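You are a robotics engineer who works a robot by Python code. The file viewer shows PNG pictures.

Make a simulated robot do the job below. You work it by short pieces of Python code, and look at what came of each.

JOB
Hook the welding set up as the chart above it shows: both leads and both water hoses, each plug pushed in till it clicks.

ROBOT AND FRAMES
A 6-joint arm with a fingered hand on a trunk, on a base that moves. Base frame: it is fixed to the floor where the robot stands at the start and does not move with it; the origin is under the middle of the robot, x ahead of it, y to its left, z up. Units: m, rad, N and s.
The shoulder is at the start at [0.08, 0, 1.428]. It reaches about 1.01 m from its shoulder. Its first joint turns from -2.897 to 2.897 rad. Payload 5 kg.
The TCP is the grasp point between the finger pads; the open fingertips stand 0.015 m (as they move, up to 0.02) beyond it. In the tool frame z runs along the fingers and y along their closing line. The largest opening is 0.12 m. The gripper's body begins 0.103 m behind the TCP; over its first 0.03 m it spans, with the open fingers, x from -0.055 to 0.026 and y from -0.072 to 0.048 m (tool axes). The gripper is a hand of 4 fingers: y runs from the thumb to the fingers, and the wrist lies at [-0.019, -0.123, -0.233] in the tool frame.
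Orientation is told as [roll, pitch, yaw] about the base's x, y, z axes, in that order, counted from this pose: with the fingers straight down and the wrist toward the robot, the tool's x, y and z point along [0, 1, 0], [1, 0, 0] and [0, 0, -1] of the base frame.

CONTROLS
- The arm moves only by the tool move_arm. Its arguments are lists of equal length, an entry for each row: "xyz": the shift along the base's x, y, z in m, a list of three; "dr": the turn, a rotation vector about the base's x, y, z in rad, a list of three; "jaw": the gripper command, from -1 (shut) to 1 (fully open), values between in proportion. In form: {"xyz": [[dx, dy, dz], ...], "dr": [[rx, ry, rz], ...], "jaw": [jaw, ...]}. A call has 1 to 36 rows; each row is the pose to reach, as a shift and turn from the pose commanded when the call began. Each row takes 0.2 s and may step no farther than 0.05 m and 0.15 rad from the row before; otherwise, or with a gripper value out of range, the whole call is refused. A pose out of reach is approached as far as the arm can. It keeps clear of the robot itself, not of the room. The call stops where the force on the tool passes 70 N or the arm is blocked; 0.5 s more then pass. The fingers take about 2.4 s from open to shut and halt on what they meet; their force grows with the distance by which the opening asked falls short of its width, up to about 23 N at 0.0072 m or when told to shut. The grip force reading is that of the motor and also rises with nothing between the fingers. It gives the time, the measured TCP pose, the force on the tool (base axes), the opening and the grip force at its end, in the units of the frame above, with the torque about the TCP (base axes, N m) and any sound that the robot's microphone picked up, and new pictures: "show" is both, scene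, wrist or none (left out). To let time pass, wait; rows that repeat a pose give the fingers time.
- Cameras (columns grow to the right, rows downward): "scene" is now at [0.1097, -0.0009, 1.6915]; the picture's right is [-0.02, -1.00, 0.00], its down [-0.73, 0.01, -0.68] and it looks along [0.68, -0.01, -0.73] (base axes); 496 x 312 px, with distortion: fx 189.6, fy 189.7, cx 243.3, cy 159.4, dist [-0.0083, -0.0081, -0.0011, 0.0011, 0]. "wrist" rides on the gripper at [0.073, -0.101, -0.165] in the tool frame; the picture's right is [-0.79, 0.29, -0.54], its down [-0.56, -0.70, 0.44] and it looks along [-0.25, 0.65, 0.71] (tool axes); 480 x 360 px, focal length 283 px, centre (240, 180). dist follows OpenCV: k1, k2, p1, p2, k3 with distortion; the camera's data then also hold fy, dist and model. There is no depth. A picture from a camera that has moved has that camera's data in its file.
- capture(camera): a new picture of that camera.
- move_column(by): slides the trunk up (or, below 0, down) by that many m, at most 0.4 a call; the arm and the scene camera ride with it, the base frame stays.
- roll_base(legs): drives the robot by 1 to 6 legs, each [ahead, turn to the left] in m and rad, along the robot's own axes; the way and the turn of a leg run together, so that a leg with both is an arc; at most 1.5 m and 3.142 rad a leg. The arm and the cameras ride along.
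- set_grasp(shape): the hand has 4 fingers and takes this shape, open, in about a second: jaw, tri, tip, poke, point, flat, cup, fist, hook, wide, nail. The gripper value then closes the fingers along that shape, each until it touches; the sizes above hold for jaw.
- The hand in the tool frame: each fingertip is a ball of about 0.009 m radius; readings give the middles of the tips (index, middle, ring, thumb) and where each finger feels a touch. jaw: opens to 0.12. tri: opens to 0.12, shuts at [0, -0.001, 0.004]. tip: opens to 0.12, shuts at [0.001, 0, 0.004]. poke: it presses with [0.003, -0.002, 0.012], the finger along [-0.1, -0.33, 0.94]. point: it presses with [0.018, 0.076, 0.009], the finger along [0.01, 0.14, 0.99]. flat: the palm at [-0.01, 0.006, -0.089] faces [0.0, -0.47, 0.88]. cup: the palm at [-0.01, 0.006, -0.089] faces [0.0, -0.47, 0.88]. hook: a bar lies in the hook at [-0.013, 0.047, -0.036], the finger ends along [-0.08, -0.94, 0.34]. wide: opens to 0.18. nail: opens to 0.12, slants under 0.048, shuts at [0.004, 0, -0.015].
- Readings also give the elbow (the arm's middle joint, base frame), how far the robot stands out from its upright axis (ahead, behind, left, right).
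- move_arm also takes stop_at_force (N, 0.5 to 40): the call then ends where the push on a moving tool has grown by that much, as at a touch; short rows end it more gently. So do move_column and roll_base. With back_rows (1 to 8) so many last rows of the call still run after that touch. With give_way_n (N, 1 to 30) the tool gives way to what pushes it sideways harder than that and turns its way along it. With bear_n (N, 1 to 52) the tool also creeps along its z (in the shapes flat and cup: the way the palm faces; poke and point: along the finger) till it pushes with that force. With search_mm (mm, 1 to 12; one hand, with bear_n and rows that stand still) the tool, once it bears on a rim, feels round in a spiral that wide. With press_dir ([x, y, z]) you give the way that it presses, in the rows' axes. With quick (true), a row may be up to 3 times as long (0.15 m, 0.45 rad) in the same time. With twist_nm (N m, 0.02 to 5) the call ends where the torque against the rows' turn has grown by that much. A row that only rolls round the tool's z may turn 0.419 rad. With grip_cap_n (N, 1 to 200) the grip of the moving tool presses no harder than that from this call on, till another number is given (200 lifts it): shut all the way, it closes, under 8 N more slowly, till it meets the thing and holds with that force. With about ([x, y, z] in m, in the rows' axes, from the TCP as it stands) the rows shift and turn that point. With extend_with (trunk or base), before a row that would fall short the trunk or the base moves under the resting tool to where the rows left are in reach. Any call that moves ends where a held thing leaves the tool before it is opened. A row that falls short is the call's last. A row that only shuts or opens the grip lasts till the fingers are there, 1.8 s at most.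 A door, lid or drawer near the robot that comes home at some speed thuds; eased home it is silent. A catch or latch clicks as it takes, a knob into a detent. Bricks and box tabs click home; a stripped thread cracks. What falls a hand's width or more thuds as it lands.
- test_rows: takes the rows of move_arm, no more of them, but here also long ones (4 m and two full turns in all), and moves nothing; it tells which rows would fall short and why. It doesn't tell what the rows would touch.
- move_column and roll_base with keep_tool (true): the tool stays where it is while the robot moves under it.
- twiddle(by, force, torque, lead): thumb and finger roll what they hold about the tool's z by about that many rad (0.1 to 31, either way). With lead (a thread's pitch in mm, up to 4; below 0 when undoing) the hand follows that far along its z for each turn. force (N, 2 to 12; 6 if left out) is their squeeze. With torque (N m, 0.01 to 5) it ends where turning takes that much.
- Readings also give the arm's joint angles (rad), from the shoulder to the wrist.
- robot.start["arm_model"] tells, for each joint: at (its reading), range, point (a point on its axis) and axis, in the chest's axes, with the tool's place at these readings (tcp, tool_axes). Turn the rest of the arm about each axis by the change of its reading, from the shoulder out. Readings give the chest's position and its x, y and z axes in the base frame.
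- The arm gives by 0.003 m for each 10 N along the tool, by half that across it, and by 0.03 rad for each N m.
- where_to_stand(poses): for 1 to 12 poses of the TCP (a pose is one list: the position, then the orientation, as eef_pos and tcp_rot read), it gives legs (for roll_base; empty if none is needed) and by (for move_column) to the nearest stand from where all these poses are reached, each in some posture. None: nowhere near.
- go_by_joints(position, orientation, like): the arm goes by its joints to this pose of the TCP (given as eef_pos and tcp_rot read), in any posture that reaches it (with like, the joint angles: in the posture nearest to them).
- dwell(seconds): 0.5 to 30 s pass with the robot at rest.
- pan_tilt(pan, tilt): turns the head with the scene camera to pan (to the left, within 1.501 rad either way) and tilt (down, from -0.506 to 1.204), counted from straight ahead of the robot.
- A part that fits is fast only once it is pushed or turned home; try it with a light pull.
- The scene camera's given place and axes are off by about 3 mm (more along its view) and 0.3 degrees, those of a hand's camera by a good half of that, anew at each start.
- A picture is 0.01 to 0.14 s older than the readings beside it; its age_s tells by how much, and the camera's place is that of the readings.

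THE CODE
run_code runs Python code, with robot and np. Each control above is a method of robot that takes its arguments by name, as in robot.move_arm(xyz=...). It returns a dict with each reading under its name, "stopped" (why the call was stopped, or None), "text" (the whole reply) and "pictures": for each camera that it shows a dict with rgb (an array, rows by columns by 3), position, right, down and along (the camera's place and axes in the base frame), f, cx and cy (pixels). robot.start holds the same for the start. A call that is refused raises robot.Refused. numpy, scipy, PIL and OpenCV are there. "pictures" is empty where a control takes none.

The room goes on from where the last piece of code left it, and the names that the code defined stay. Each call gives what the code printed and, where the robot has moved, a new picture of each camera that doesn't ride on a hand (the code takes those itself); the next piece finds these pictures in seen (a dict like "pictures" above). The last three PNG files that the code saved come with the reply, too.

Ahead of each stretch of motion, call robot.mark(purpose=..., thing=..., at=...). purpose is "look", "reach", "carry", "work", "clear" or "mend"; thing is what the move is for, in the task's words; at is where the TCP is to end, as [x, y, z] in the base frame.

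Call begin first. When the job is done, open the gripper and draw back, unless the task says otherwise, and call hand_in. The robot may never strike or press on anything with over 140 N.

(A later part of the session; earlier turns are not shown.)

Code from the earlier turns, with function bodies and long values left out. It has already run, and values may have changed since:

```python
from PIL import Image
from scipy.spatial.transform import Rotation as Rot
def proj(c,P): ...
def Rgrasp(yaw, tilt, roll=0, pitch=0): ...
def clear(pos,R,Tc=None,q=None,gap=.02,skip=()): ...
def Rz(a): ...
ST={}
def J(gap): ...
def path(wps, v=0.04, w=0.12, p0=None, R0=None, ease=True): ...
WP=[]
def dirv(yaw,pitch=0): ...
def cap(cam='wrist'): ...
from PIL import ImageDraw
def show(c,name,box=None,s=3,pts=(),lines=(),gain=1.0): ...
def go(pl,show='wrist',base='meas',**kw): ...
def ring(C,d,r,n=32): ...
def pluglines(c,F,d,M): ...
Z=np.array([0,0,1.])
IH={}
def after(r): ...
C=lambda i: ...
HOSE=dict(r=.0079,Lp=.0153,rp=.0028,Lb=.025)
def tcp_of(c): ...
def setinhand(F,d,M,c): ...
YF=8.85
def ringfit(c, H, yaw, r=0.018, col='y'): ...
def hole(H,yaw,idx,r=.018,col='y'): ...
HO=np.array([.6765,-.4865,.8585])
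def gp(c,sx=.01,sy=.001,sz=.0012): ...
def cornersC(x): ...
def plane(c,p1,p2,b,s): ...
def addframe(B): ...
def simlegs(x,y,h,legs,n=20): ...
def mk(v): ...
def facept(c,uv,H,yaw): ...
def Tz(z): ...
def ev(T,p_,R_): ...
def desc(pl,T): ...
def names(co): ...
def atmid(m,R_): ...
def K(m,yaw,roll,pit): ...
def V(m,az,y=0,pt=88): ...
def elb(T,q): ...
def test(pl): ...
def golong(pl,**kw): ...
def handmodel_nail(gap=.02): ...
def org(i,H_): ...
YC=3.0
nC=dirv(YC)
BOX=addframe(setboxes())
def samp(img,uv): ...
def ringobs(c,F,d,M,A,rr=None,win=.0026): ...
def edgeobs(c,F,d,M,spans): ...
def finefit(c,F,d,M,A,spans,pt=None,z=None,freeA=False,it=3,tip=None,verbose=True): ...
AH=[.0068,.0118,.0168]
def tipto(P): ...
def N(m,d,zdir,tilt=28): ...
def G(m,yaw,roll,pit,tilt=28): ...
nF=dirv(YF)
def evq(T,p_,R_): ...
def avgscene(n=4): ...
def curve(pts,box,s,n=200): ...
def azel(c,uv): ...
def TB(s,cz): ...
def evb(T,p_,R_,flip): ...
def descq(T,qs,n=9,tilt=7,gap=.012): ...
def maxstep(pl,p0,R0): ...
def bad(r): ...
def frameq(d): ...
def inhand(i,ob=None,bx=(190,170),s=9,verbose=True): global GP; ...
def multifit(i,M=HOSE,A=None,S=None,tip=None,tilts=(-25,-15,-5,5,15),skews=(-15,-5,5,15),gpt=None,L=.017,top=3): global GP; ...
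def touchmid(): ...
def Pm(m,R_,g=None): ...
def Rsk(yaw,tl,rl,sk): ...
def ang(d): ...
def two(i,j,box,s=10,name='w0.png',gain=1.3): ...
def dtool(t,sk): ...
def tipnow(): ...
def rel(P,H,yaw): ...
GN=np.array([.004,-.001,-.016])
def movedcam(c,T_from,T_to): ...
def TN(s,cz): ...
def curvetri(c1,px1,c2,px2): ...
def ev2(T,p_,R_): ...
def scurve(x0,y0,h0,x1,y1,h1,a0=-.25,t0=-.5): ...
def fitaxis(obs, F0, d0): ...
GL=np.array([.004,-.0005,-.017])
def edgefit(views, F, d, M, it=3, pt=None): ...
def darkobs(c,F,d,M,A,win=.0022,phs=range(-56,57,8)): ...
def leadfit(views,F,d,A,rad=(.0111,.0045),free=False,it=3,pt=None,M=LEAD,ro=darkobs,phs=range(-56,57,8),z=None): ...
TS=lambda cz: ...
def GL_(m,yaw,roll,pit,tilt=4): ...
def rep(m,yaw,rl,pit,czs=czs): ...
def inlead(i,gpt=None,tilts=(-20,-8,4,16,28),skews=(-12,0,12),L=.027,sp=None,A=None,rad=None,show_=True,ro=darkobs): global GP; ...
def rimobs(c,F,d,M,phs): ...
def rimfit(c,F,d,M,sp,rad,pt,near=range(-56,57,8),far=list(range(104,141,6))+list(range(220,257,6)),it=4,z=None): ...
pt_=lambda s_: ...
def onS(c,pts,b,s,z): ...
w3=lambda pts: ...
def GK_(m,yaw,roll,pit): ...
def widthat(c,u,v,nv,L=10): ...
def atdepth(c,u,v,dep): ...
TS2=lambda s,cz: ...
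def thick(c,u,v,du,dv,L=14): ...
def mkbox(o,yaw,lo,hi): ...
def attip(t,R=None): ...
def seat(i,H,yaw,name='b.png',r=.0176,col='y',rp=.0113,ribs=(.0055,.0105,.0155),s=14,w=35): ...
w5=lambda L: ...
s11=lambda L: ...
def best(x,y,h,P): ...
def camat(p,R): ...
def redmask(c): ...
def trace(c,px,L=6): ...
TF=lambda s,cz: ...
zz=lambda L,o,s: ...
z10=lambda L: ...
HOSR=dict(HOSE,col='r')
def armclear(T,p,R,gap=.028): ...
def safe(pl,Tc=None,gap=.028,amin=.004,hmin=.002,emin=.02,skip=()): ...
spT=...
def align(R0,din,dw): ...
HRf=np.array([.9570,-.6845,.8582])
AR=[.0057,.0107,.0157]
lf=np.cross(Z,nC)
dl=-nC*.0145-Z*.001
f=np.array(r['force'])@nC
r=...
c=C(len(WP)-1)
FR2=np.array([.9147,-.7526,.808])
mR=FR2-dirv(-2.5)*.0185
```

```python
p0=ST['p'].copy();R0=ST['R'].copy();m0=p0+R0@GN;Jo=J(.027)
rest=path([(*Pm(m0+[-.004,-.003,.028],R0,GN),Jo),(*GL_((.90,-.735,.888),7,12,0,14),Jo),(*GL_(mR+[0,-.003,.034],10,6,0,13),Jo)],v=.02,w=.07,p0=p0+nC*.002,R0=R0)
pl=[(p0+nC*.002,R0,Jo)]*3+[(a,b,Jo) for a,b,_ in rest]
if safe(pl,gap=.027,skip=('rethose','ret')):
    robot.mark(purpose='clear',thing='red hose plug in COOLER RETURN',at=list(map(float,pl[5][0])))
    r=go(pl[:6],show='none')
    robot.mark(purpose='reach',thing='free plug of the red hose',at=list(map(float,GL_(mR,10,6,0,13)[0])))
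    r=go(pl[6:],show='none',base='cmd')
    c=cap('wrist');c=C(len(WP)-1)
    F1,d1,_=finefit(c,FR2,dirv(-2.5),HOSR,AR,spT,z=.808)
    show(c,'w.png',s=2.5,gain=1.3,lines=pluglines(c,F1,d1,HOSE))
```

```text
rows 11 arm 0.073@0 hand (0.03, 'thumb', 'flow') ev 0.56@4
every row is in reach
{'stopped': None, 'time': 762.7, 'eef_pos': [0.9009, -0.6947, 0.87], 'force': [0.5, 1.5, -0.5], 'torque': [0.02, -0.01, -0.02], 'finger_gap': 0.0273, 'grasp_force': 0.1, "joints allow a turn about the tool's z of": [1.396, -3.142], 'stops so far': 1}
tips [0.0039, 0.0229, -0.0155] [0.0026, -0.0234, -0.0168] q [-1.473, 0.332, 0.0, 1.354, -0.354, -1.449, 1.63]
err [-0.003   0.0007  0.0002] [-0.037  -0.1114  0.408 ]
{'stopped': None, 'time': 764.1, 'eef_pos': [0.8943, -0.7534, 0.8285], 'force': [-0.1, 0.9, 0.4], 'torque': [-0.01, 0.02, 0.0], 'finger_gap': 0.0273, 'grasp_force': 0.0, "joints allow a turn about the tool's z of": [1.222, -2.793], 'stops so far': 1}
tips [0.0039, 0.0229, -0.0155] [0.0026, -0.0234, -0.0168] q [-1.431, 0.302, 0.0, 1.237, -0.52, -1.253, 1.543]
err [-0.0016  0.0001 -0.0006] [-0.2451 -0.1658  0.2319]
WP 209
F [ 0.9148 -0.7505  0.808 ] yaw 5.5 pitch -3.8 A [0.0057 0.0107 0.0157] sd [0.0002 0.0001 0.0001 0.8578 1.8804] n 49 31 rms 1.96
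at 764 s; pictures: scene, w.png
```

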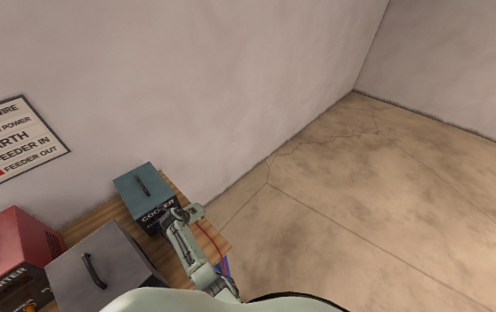

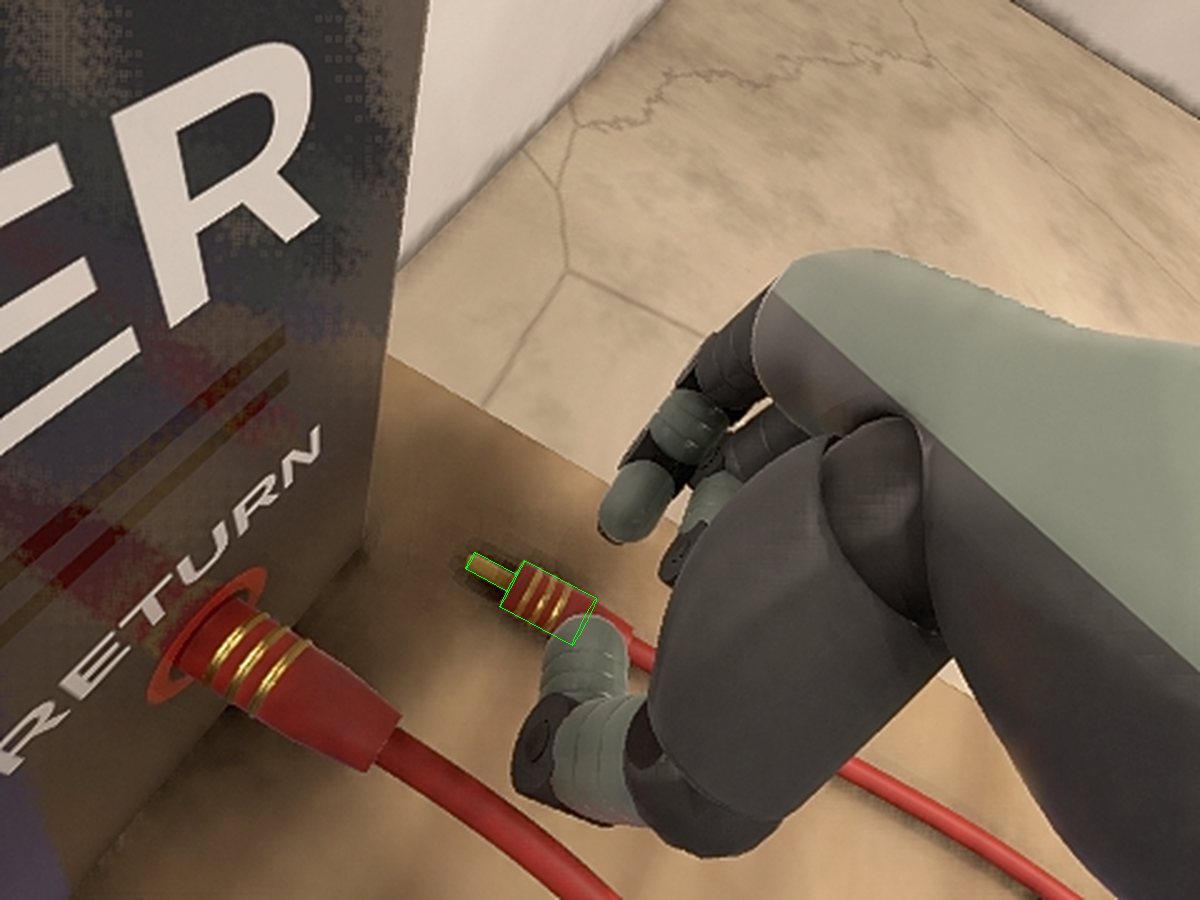

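```python
c=C(209);sp2=[(0,.001,.004,.0079),(1,.001,.004,.0079),(0,.0195,.024,.0079),(0,-.011,-.004,.0028),(1,-.011,-.004,.0028)]
F1,d1,_=finefit(c,F1,d1,HOSR,AR,sp2,z=.808)
yR=ang(d1)[0];mR=F1-dirv(yR)*.018;mR[2]=.8127
PL=GL_(mR,10,5,0,13)
pl=path([(*PL,J(.027))],v=.012,w=.05,ease=False)
if safe(pl,gap=.027,skip=('rethose',)):
    r=go(pl,show='none',stop_at_force=4);print('pinch',ST['p']+ST['R']@GL,mR,r.get('touch'))
    c=cap('wrist');c=C(len(WP)-1);show(c,'w.png',box=(130,150,310,330),s=5,gain=1.4)
```

```text
F [ 0.9147 -0.7505  0.808 ] yaw 5.0 pitch -4.5 A [0.0057 0.0107 0.0157] sd [0.0002 0.0001 0.0001 0.8774 1.8964] n 49 30 rms 2.19
rows 3 arm 0.074@2 hand (0.012, 'knuck', 'table') ev 0.72@2
every row is in reach
{'stopped': None, 'time': 765.8, 'eef_pos': [0.8935, -0.7515, 0.7951], 'force': [-0.5, 0.6, -0.6], 'torque': [0.01, -0.02, -0.02], 'finger_gap': 0.0273, 'grasp_force': 0.1, "joints allow a turn about the tool's z of": [0.873, -2.618], 'stops so far': 1}
tips [0.0039, 0.0229, -0.0155] [0.0026, -0.0234, -0.0168] q [-1.44, 0.328, 0.0, 1.098, -0.559, -1.161, 1.616]
err [-0.003  -0.0005 -0.0002] [ 0.0062 -0.1211  0.2911]
pinch [ 0.8937 -0.7525  0.8125] [ 0.8968 -0.752   0.8127] None
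WP 210
at 766 s; pictures: scene, w.png
```

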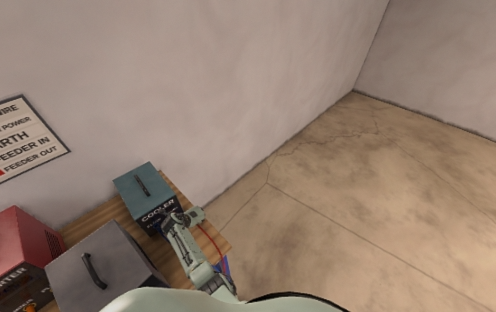

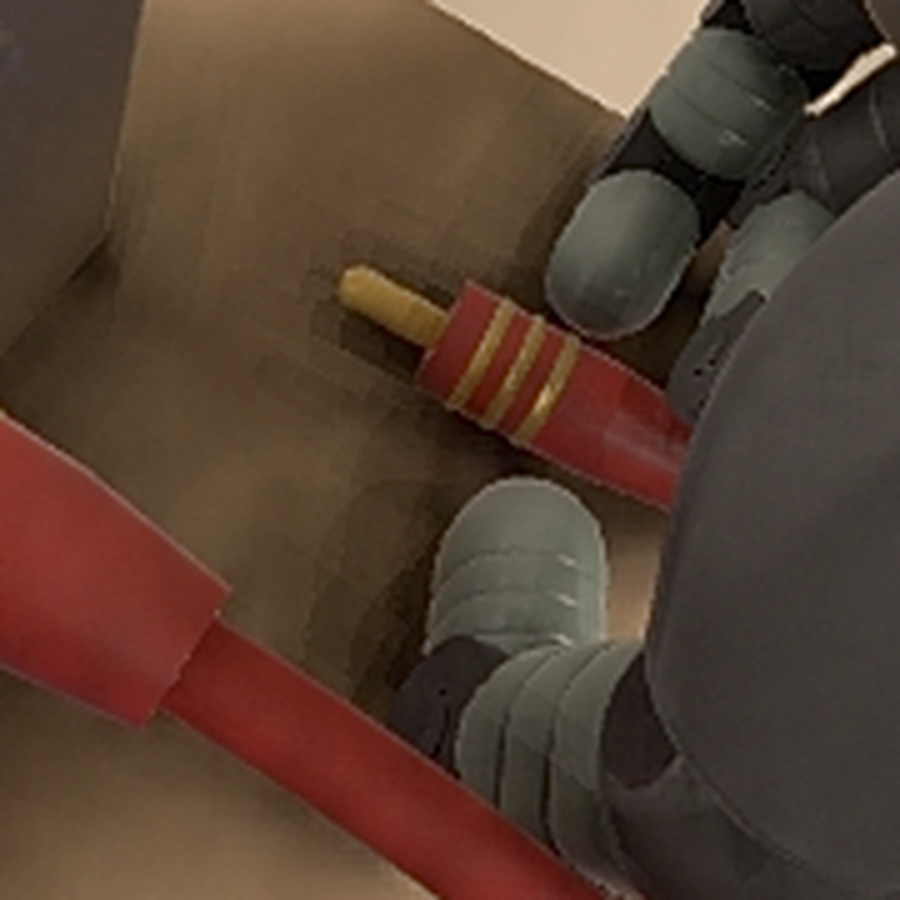

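```python
dl=[.002,-.0015,0]
r=robot.move_arm(xyz=[dl]*3,dr=[[0,0,0]]*3,jaw=[J(.027)]*3,bear_n=2,press_dir=[0,0,-1]);after(r);print('pinch',ST['p']+ST['R']@GL)
r=robot.move_arm(xyz=[[0,0,0]]*2,dr=[[0,0,0]]*2,jaw=[-1,-1],bear_n=2,press_dir=[0,0,-1],grip_cap_n=200);after(r);ST['jaw']=-1
c=cap('wrist');i=len(WP)-1
try:
    c,F,d=multifit(i,M=HOSR,A=AR,gpt=touchmid(),L=.019,tilts=(5,15,25),skews=(-7,0,7));print(F,ang(d));show(c,'w.png',box=(160,150,310,290),s=6,gain=1.4,lines=pluglines(c,F,d,HOSE))
except Exception as e: print(e);show(C(i),'w.png',box=(160,150,310,290),s=6,gain=1.4)
```

```text
{'stopped': None, 'time': 766.5, 'eef_pos': [0.8974, -0.7519, 0.7948], 'force': [-1.1, -0.2, 2.8], 'mean force': [-0.11, 0.05, 1.73], 'torque': [-0.07, -0.01, -0.02], 'finger_gap': 0.0273, 'grasp_force': 0.0, 'touch': [[-0.0008, 0.0241, -0.0073], None, None, None], "joints allow a turn about the tool's z of": [0.873, -2.443], 'stops so far': 1}
tips [0.004, 0.0218, -0.0156] [0.0026, -0.0234, -0.0168] q [-1.438, 0.335, 0.0, 1.084, -0.56, -1.154, 1.618]
pinch [ 0.8976 -0.7529  0.8122]

{'stopped': None, 'time': 768.0, 'eef_pos': [0.8966, -0.7523, 0.7949], 'force': [0.3, 0.1, 0.0], 'mean force': [0.17, -0.38, 1.13], 'torque': [0.0, 0.03, -0.04], 'finger_gap': 0.0115, 'grasp_force': 22.9, 'touch': [[0.0061, 0.0075, -0.0147], None, None, [0.004, -0.009, -0.0156]], "joints allow a turn about the tool's z of": [0.873, -2.443], 'stops so far': 1}
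tips [0.0068, 0.0128, -0.0163] [0.0022, -0.0146, -0.018] q [-1.438, 0.335, 0.0, 1.082, -0.56, -1.152, 1.618]
WP 211
1.97 67 [ 0.0229 -0.0047 -0.0095] [ 0.9508 -0.1612  0.2645] tilt 15.3 skew 9.6
2.04 63 [ 0.0218 -0.0037 -0.0084] [ 0.9239 -0.1332  0.3586] tilt 21.0 skew 8.2
2.06 63 [ 0.0218 -0.0036 -0.0083] [ 0.9228 -0.1337  0.3613] tilt 21.2 skew 8.2
in hand F [ 0.0229 -0.0047 -0.0095] d [ 0.9508 -0.1612  0.2645] tilt 15.5 skew 9.3
[ 0.9153 -0.7457  0.8082] (np.float64(19.9), np.float64(-1.8))
at 768 s; pictures: scene, w.png
```

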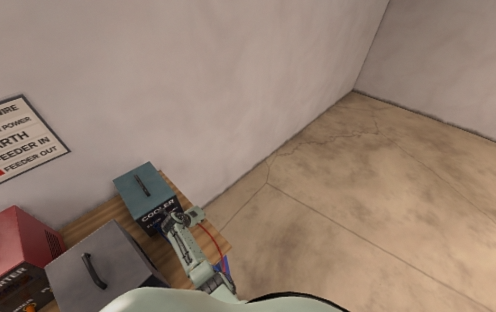

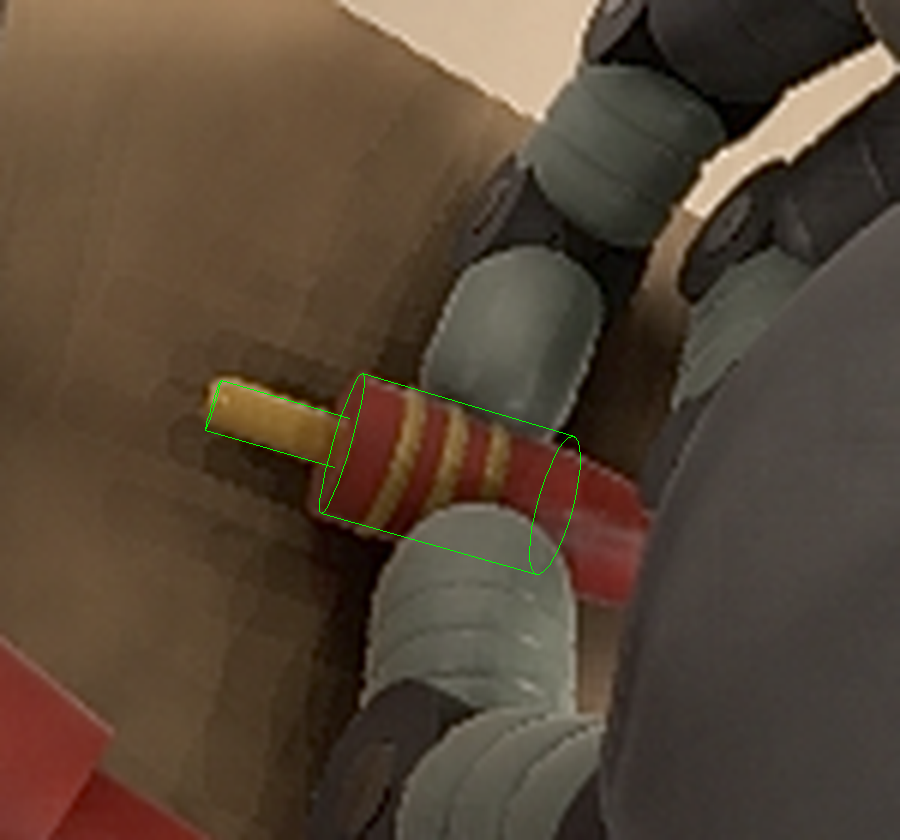

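```python
tipT=IH['F']+IH['d']*.0146;HOf=np.array([.6764,-.4858,.858])
Ro=align(Rgrasp(YF,14,62),IH['d'],nF);print(clear(*attip(HOf+nF*.009,Ro),gap=.016),ev2(ST['Tc'],*attip(HOf+nF*.009,Ro)))
m0=ST['p']+ST['R']@GL
wps=[(*GL_(m0+[-.004,-.006,.03],9,7,0,13),-1),(*GL_((.86,-.757,.91),4,15,8,13),-1),(*GL_((.76,-.725,.975),2,30,12,13),-1),(*GL_((.645,-.645,.975),2,47,8,13),-1),(*GL_((.595,-.55,.925),3,58,0,13),-1),(*attip(HOf-nF*.04+[0,-.003,.012],Ro),-1),(*attip(HOf-nF*.034,Ro),-1)]
pl=path(wps,v=.022,w=.07)
if safe(pl,gap=.016,skip=('rethose',)):
    robot.mark(purpose='carry',thing='red hose plug to FEEDER OUT',at=list(map(float,attip(HOf+nF*.009,Ro)[0])))
    k=int(np.argmin([np.linalg.norm(a-wps[3][0]) for a,_,_ in pl]))+1;print(k)
    r=go(pl[:k],show='none');c=cap('wrist');show(C(len(WP)-1),'w.png',s=2.5,gain=1.3);plrest=pl[k:]
```

```text
[(0.009, 'thumb', 'feed'), (0.02, 'knuck', 'table')] 0.4611002063006586
rows 28 arm 0.079@0 hand (0.019, 'thumb', 'ret') ev 0.19@19
every row is in reach
18
{'stopped': None, 'time': 772.3, 'eef_pos': [0.6444, -0.6302, 0.9623], 'force': [0.2, -0.9, 0.5], 'torque': [-0.04, 0.01, 0.0], 'finger_gap': 0.0073, 'grasp_force': 17.8, 'touch': [[0.0037, 0.0046, -0.0115], None, None, [0.005, -0.0098, -0.0138]], "joints allow a turn about the tool's z of": [0.349, -0.698], 'stops so far': 1}
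tips [0.005, 0.0107, -0.0148] [0.0057, -0.0167, -0.0172] q [-1.21, -0.291, 0.0, 2.288, 0.246, -1.735, 1.497]
err [ 0.0002 -0.0001 -0.0005] [-0.2193  0.2131 -0.005 ]
WP 212
at 773 s; pictures: scene, w.png
```

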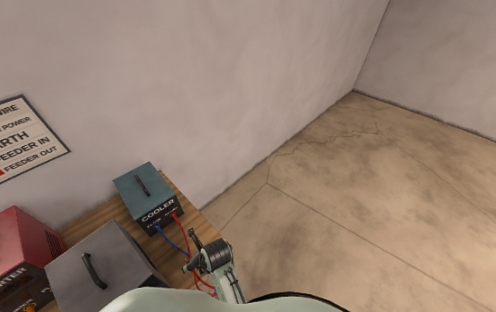

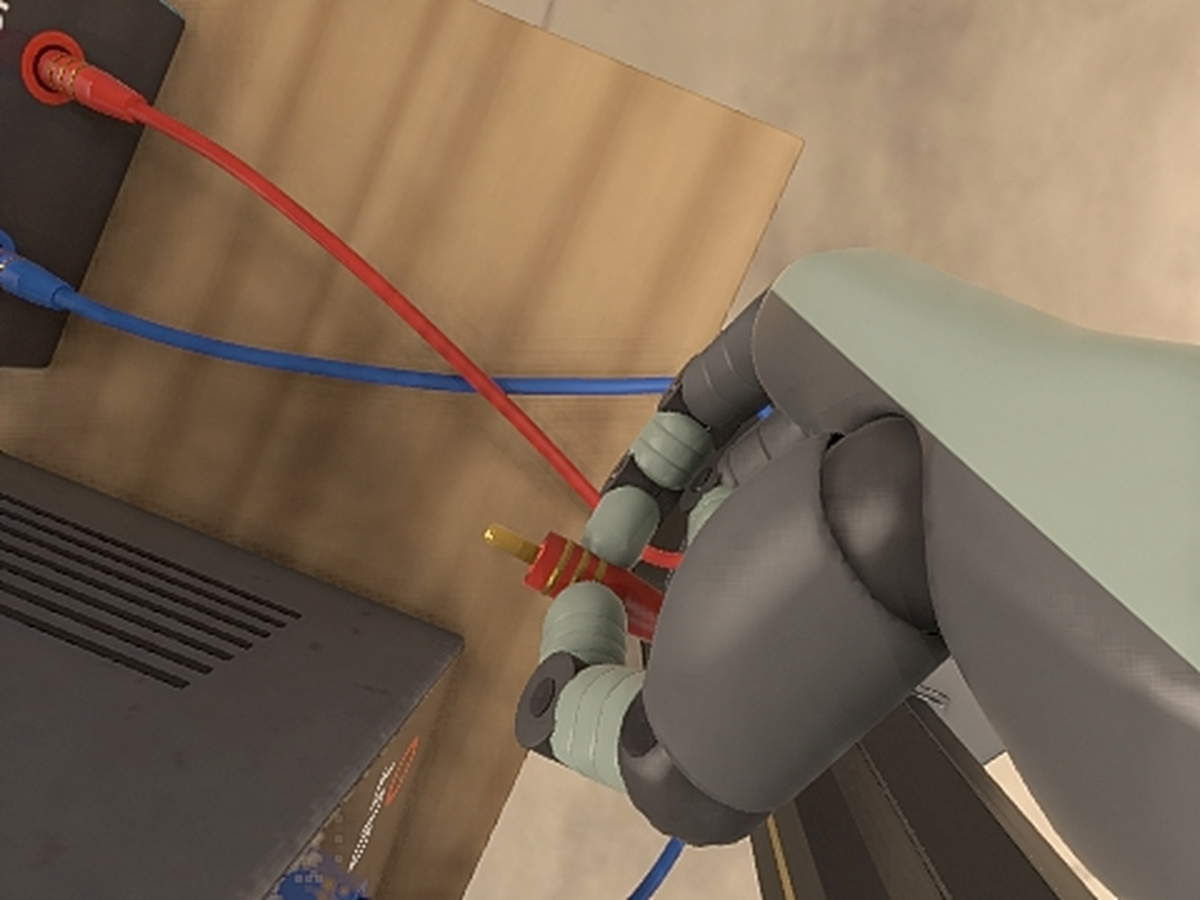

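```python
c,F,d=multifit(212,M=HOSR,A=AR,gpt=touchmid(),L=.018,tilts=(-10,0,10,20),skews=(-10,0,10));print(F,ang(d))
show(c,'a.png',box=(170,170,290,280),s=8,gain=1.4,lines=pluglines(c,F,d,HOSE))
s5=avgscene(4);show(s5,'b.png',box=(140,200,270,312),s=8,gain=1.3)
```

```text
1.81 66 [ 0.0225 -0.0026 -0.0061] [0.9556 0.0289 0.2931] tilt 17.0 skew -1.7
1.71 43 [ 0.0125  0.0003 -0.0051] [0.7443 0.149  0.651 ] tilt 40.6 skew -11.3
1.88 36 [ 0.0125 -0.0002 -0.0055] [0.7307 0.1413 0.6679] tilt 41.9 skew -10.9
in hand F [ 0.0225 -0.0026 -0.0061] d [0.9556 0.0289 0.2931] tilt 17.1 skew -1.7
[ 0.6649 -0.6354  0.9712] (np.float64(4.1), np.float64(3.4))
at 773 s; pictures: a.png, b.png
```

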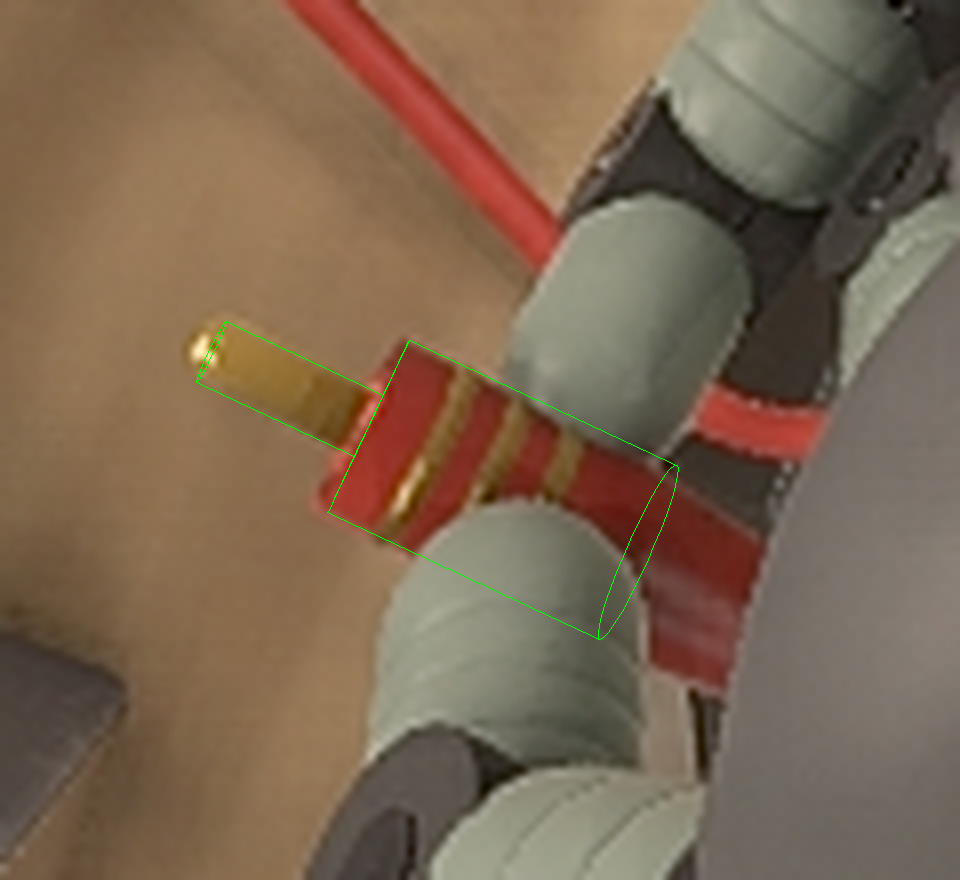

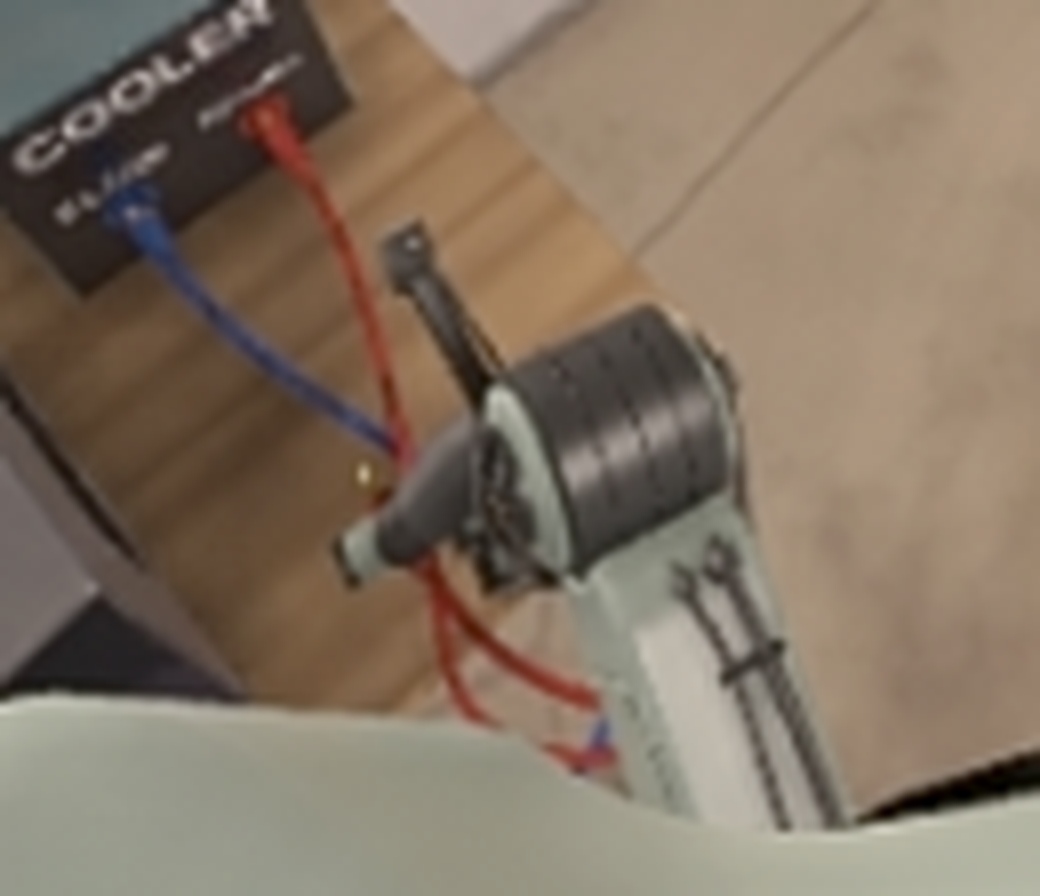

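```python
tipT=IH['F']+IH['d']*.0146
Ro=align(Rgrasp(YF,16,62),IH['d'],nF)
wps=[(*GL_((.60,-.56,.93),6,57,0,15),-1),(*attip(HOf-nF*.04+[0,-.006,.014],Ro),-1),(*attip(HOf-nF*.03,Ro),-1)]
pl=path(wps,v=.022,w=.07)
if safe(pl,gap=.016):
    r=go(pl,show='none');c=cap('wrist');i=len(WP)-1;show(C(i),'w.png',s=2.5,gain=1.3)
    if r.get('touch'):
        c,F,d=multifit(i,M=HOSR,A=AR,gpt=touchmid(),L=.018,tilts=(-10,0,10,20),skews=(-10,0,10));print(F,ang(d),rel(F+d*.0146,HOf,YF))
        show(c,'a.png',box=(130,150,290,280),s=6,gain=1.4,lines=pluglines(c,F,d,HOSE)+[ring(HOf,nF,.0125)])
```

```text
rows 11 arm 0.119@10 hand (0.022, 'knuck', 'table') ev 0.19@1
every row is in reach
{'stopped': None, 'time': 775.6, 'eef_pos': [0.612, -0.4885, 0.849], 'force': [0.3, 0.7, 0.1], 'torque': [-0.05, 0.0, 0.07], 'finger_gap': 0.0049, 'grasp_force': 23.0, 'touch': [[0.0043, 0.0059, -0.0075], None, None, [0.0037, -0.0098, -0.0081]], "joints allow a turn about the tool's z of": [1.222, -3.665], 'stops so far': 1}
tips [0.0077, 0.0107, -0.0142] [0.0027, -0.0158, -0.0153] q [-1.538, -0.351, 0.0, 1.932, 0.438, -1.36, 1.662]
err [ 0.0006 -0.0022 -0.0004] [0.1485 0.1112 0.0225]
WP 213
1.48 63 [ 0.0191 -0.0042  0.0023] [ 0.8337 -0.0763  0.5469] tilt 33.2 skew 5.2
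2.64 55 [0.0188 0.0006 0.0026] [0.836  0.1139 0.5367] tilt 32.5 skew -7.8
2.51 47 [0.0192 0.001  0.002 ] [0.8456 0.1326 0.517 ] tilt 31.1 skew -8.9
in hand F [ 0.0191 -0.0042  0.0023] d [ 0.8337 -0.0763  0.5469] tilt 33.3 skew 4.4
[ 0.6295 -0.4834  0.8515] (np.float64(26.1), np.float64(-2.3)) [-0.032   0.0139 -0.007 ]
at 776 s; pictures: scene, w.png, a.png
```

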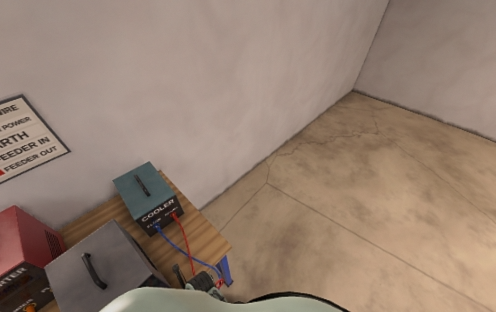

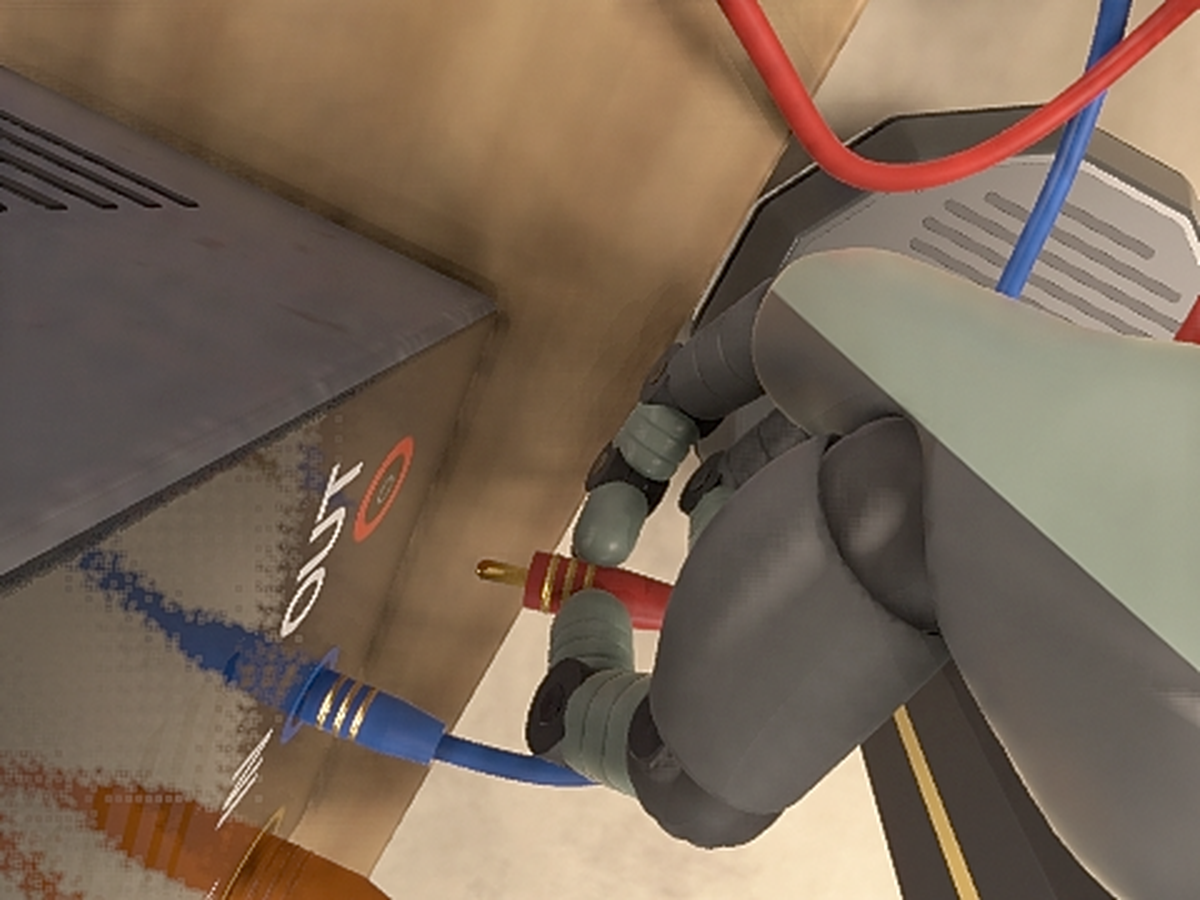

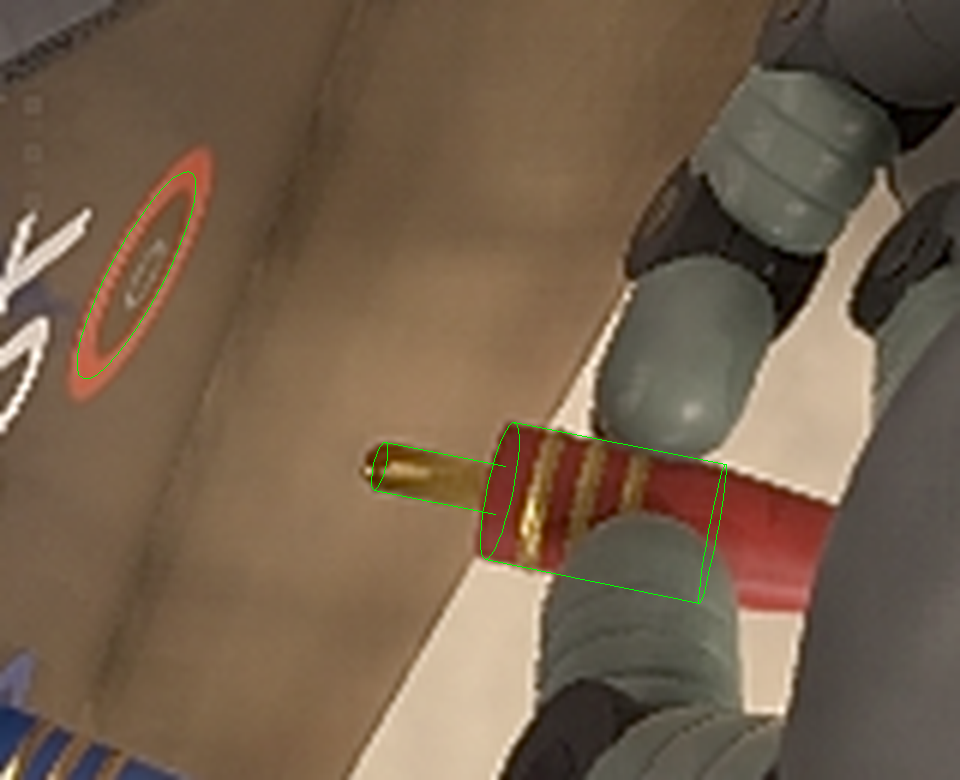

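```python
ims=[cap('wrist') for _ in range(3)];i=len(WP)-1;print(ST['r']['time'])
WP[i]['rgb']=np.mean([x['rgb'] for x in ims],0).astype(np.uint8);c=C(i);p_,R_=tcp_of(c);print(p_,ST['p'],ST['cp'])
GP=touchmid();sp3=[(0,.001,.004,.0079),(1,.001,.004,.0079),(0,.0085,.009,.0079),(1,.0080,.0085,.0079),(0,-.011,-.004,.0028),(1,-.011,-.004,.0028)]
for t in (22,33,44):
    dt=dtool(t,5);F,d,A_=finefit(c,p_+R_@(GP+dt*.0195),R_@dt,HOSR,AR,sp3,pt=gp(c),it=5);dt=R_.T@d
    print('  tilt %.1f skew %.1f'%(np.degrees(np.arcsin(dt[2])),-np.degrees(np.arctan2(dt[1],dt[0]))),R_.T@(F-p_),rel(F+d*.0146,HOf,YF))
ro=ringobs(c,F,d,HOSR,AR)
print(ringfit(c,HOf,YF,.0125,'r'));HOn=hole(HOf,YF,[194,i],r=.0125,col='r')
im=Image.fromarray((255*(c['rgb']/255.)**(1/1.3)).astype(np.uint8)).crop((180,205,280,265)).resize((1200,720),Image.LANCZOS);dr_=ImageDraw.Draw(im)
for k,ph,uv in ro: x,y=(uv-[180,205]+.5)*12-.5;dr_.ellipse([x-2,y-2,x+2,y+2],fill=(0,255,255))
for L in pluglines(c,F,d,HOSE): dr_.line([tuple(x) for x in (np.atleast_2d(proj(c,np.array(L)))-[180,205]+.5)*12-.5],fill=(0,255,0))
im.save('a.png')
```

```text
WP 214
WP 215
WP 216
775.6
[ 0.6108 -0.4856  0.8458] [ 0.612  -0.4885  0.849 ] [ 0.6114 -0.4863  0.8494]
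F [ 0.6292 -0.4832  0.8507] yaw 27.2 pitch -3.2 A [0.0056 0.0107 0.0157] sd [0.0005 0.0006 0.0011 1.4745 2.0743] n 36 35 rms 1.88
  tilt 34.5 skew 4.9 [ 0.0187 -0.0037  0.0028] [-0.0324  0.0144 -0.0081]
F [ 0.6292 -0.4833  0.8508] yaw 27.4 pitch -3.2 A [0.0056 0.0107 0.0157] sd [0.0005 0.0006 0.0011 1.4835 2.0857] n 36 35 rms 1.77
  tilt 34.7 skew 5.0 [ 0.0187 -0.0037  0.0027] [-0.0324  0.0144 -0.008 ]
F [ 0.6292 -0.4833  0.8508] yaw 27.4 pitch -3.2 A [0.0056 0.0107 0.0157] sd [0.0005 0.0006 0.0011 1.4835 2.0856] n 36 35 rms 1.78
  tilt 34.7 skew 5.0 [ 0.0187 -0.0037  0.0027] [-0.0324  0.0144 -0.008 ]
(array([153.4516, 195.0833]), array([ 0.6763, -0.4854,  0.8565]), np.float64(1.002274640947795))
  194 [ 0.6763 -0.4852  0.8574] scale 1.004
  216 [ 0.6763 -0.4854  0.8565] scale 1.002
[ 0.6762 -0.4856  0.8574] [0.0003, 0.0003]
at 776 s; pictures: a.png
```

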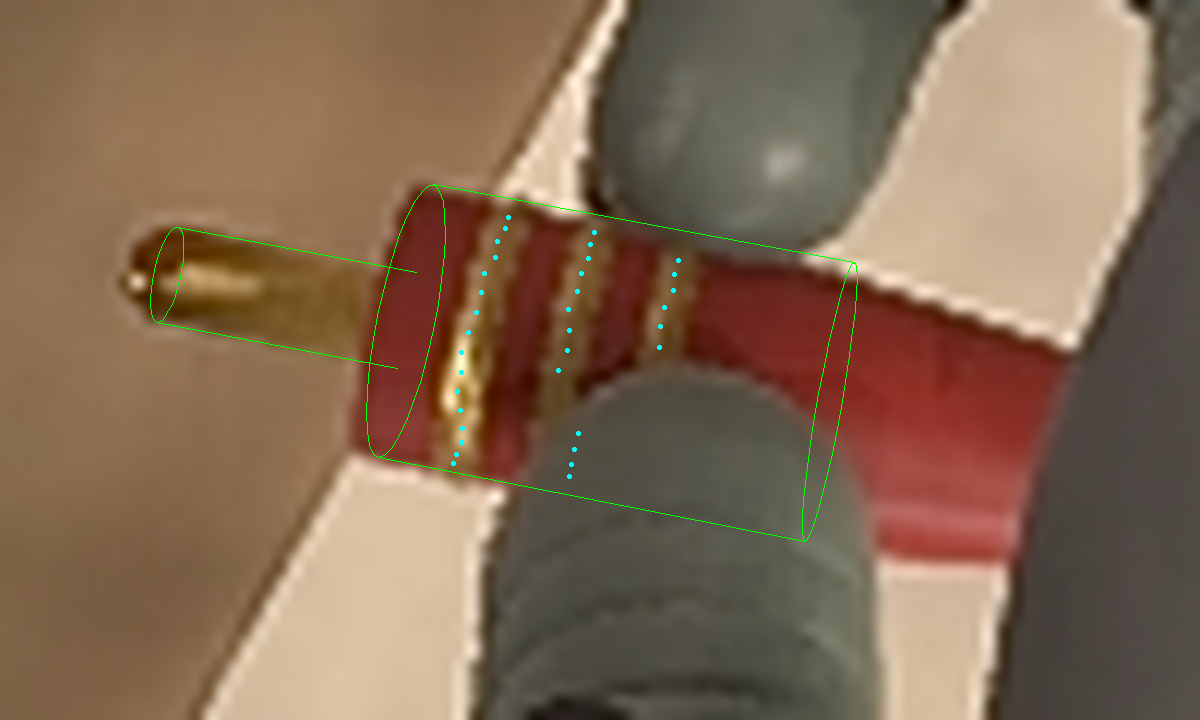

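```python
ringobs0=ringobs
def ringobs(c,F,d,M,A,rr=None,win=.0026):
    out=ringobs0(c,F,d,M,A,rr,win)
    if M.get('col')!='r': return out
    m=redmask(c);tv=proj(c,F+d*.001)-proj(c,F);keep=[]
    for k,ph,uv in out:
        v=samp(m,np.array([uv+tv*2.5,uv-tv*2.5]))
        if v.min()>0: keep.append((k,ph,uv))
    return keep
def fitred(i,t0=30,sk=5,L=.02):
    global GP
    c=C(i);p_,R_=tcp_of(c);GP=touchmid();dt=dtool(t0,sk)
    F,d,A_=finefit(c,p_+R_@(GP+dt*L),R_@dt,HOSR,AH,sp3,pt=gp(c),it=6);setinhand(F,d,HOSR,c);return c,F,d
c,F,d=fitred(216);Himg=np.array([.6763,-.4854,.8567]);tip=F+d*.015;print(rel(tip,Himg,YF))
show(c,'a.png',box=(180,205,280,265),s=10,gain=1.3,lines=pluglines(c,F,d,HOSE),pts=[tip])
p_,R_=tcp_of(c);tipT=R_.T@(tip-p_)
Rn=Rot.from_rotvec(Z*np.radians(-11)).as_matrix()@Rot.from_rotvec(np.cross(Z,nF)*np.radians(-2)).as_matrix()@ST['R']
tgt=tipnow()+(Himg-nF*.008-tip);Pe=attip(tgt,Rn);print(ang(Rn@IH['d']),clear(*attip(tgt+nF*.017,Rn),gap=.012),ev2(ST['Tc'],*attip(tgt+nF*.017,Rn)))
```

```text
F [ 0.6308 -0.4828  0.8516] yaw 24.8 pitch -1.4 A [0.0068 0.0118 0.0168] sd [0.0003 0.0006 0.0011 1.1189 1.7048] n 31 36 rms 0.54
in hand F [ 0.0203 -0.0044  0.003 ] d [ 0.8487 -0.0784  0.5231] tilt 31.6 skew 4.5
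[-0.0302  0.0136 -0.0055]
(np.float64(13.6), np.float64(0.5)) [(0.02, 'index', 'feed'), (0.024, 'knuck', 'table')] 0.5146541782457453
at 776 s; pictures: a.png
```

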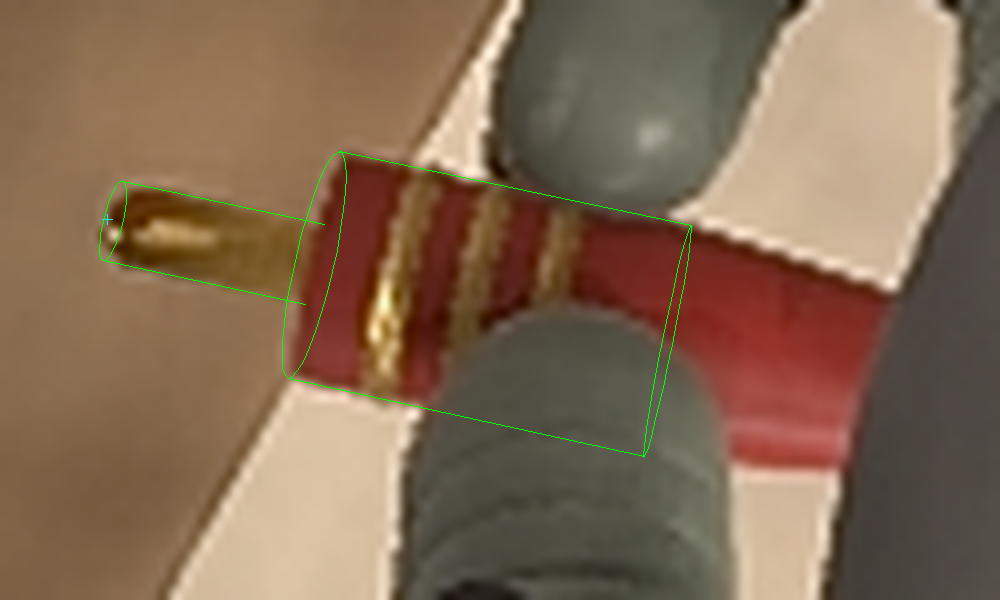

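```python
Rn=Rot.from_rotvec(Z*np.radians(-9.5)).as_matrix()@Rot.from_rotvec(np.cross(Z,nF)*np.radians(-1)).as_matrix()@ST['R']
Pe=attip(tgt,Rn);pl=path([(*Pe,-1)],v=.01,w=.05,ease=False)
if safe(pl,gap=.012):
    r=go(pl,show='none');c=cap('wrist');i=len(WP)-1
    if r.get('touch'):
        c,F,d=fitred(i,32,5);uv,P,k=ringfit(c,HOf,YF,.0125,'r');print(P,k,tcp_of(c)[0],ST['p']);tip=F+d*.015;print(rel(tip,P,YF),rel(tip,Himg,YF))
        show(c,'a.png',box=(150,180,280,280),s=8,gain=1.3,lines=pluglines(c,F,d,HOSE)+[ring(Himg,nF,.0125)],pts=[tip-nF*rel(tip,Himg,YF)[0]])
    else: show(C(i),'w.png',s=2.5,gain=1.3)
```

```text
rows 4 arm 0.118@3 hand (0.022, 'knuck', 'table') ev 0.46@0
every row is in reach
{'stopped': None, 'time': 776.9, 'eef_pos': [0.6337, -0.4905, 0.855], 'force': [1.1, 0.6, 0.2], 'torque': [-0.06, 0.01, 0.03], 'finger_gap': 0.0048, 'grasp_force': 22.5, 'touch': [[0.0041, 0.0059, -0.0069], None, None, [0.0039, -0.0098, -0.0082]], "joints allow a turn about the tool's z of": [1.745, -0.873], 'stops so far': 1}
tips [0.0077, 0.0107, -0.0142] [0.0027, -0.0158, -0.0153] q [-1.58, -0.36, 0.0, 1.95, 0.384, -1.271, 1.861]
err [-0.0014  0.0024  0.0011] [ 0.0017  0.2199 -0.1615]
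WP 217
F [ 0.6532 -0.4897  0.8574] yaw 14.8 pitch -0.1 A [0.0068 0.0118 0.0168] sd [0.0003 0.0006 0.0011 1.0766 1.6447] n 32 35 rms 0.57
in hand F [ 0.0203 -0.0042  0.0032] d [ 0.8524 -0.0861  0.5158] tilt 31.2 skew 4.9
[ 0.6762 -0.4848  0.8563] 0.9946887571521112 [ 0.6331 -0.4891  0.8516] [ 0.6337 -0.4905  0.855 ]
[-0.0086  0.0003  0.001 ] [-0.0085  0.0009  0.0006]
at 777 s; pictures: scene, a.png
```

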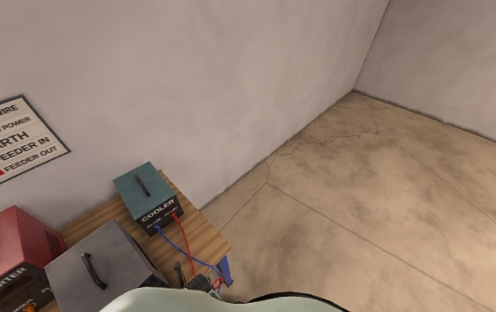

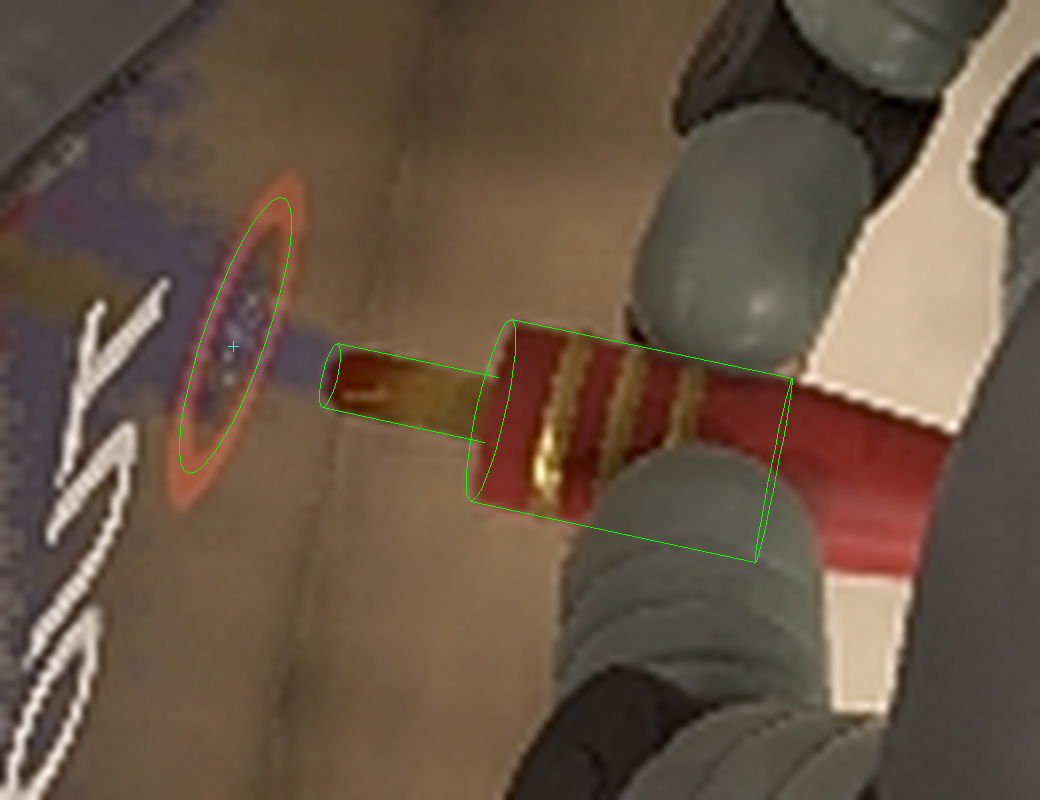

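```python
lf=np.cross(Z,nF);cor=-lf*.0005-Z*.0008;p0=ST['cp'].copy()
robot.mark(purpose='work',thing='red hose plug into FEEDER OUT',at=list(map(float,p0+nF*.02)))
pl=[(p0+cor+nF*a+lf*.1*max(0,a-.009),Rn,-1) for a in (.004,.007,.010,.013,.016,.019,.022)]
r=go(pl,show='none',base='cmd',stop_at_force=8);print('tip rel',rel(tipnow(),HOf,YF))
c=cap('wrist');c=C(len(WP)-1);show(c,'a.png',box=(150,180,280,280),s=8,gain=1.3)
```

```text
{'stopped': "stopped in row 7: the force on the tool changed by as much as was asked; the commanded pose now lies on the row's line, as far along as the tool got", 'time': 779.2, 'eef_pos': [0.653, -0.486, 0.853], 'force': [0.3, 0.9, 1.4], 'torque': [-0.05, 0.0, 0.03], 'finger_gap': 0.0048, 'grasp_force': 22.9, 'touch': [[0.0032, 0.0066, -0.0072], None, None, [0.0019, -0.0096, -0.0088]], "joints allow a turn about the tool's z of": [1.745, -0.873], 'stops so far': 1, 'stopped in row 7': "the force on the tool changed by as much as was asked; the commanded pose now lies on the row's line, as far along as the tool got"}
tips [0.0077, 0.0107, -0.0142] [0.001, -0.016, -0.0155] q [-1.585, -0.312, 0.0, 1.913, 0.38, -1.278, 1.869]
err [-0.0037  0.0027 -0.0001] [-0.0517  0.162  -0.0336]
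tip rel [0.0115 0.0013 0.0009]
WP 218
at 779 s; pictures: scene, a.png
```

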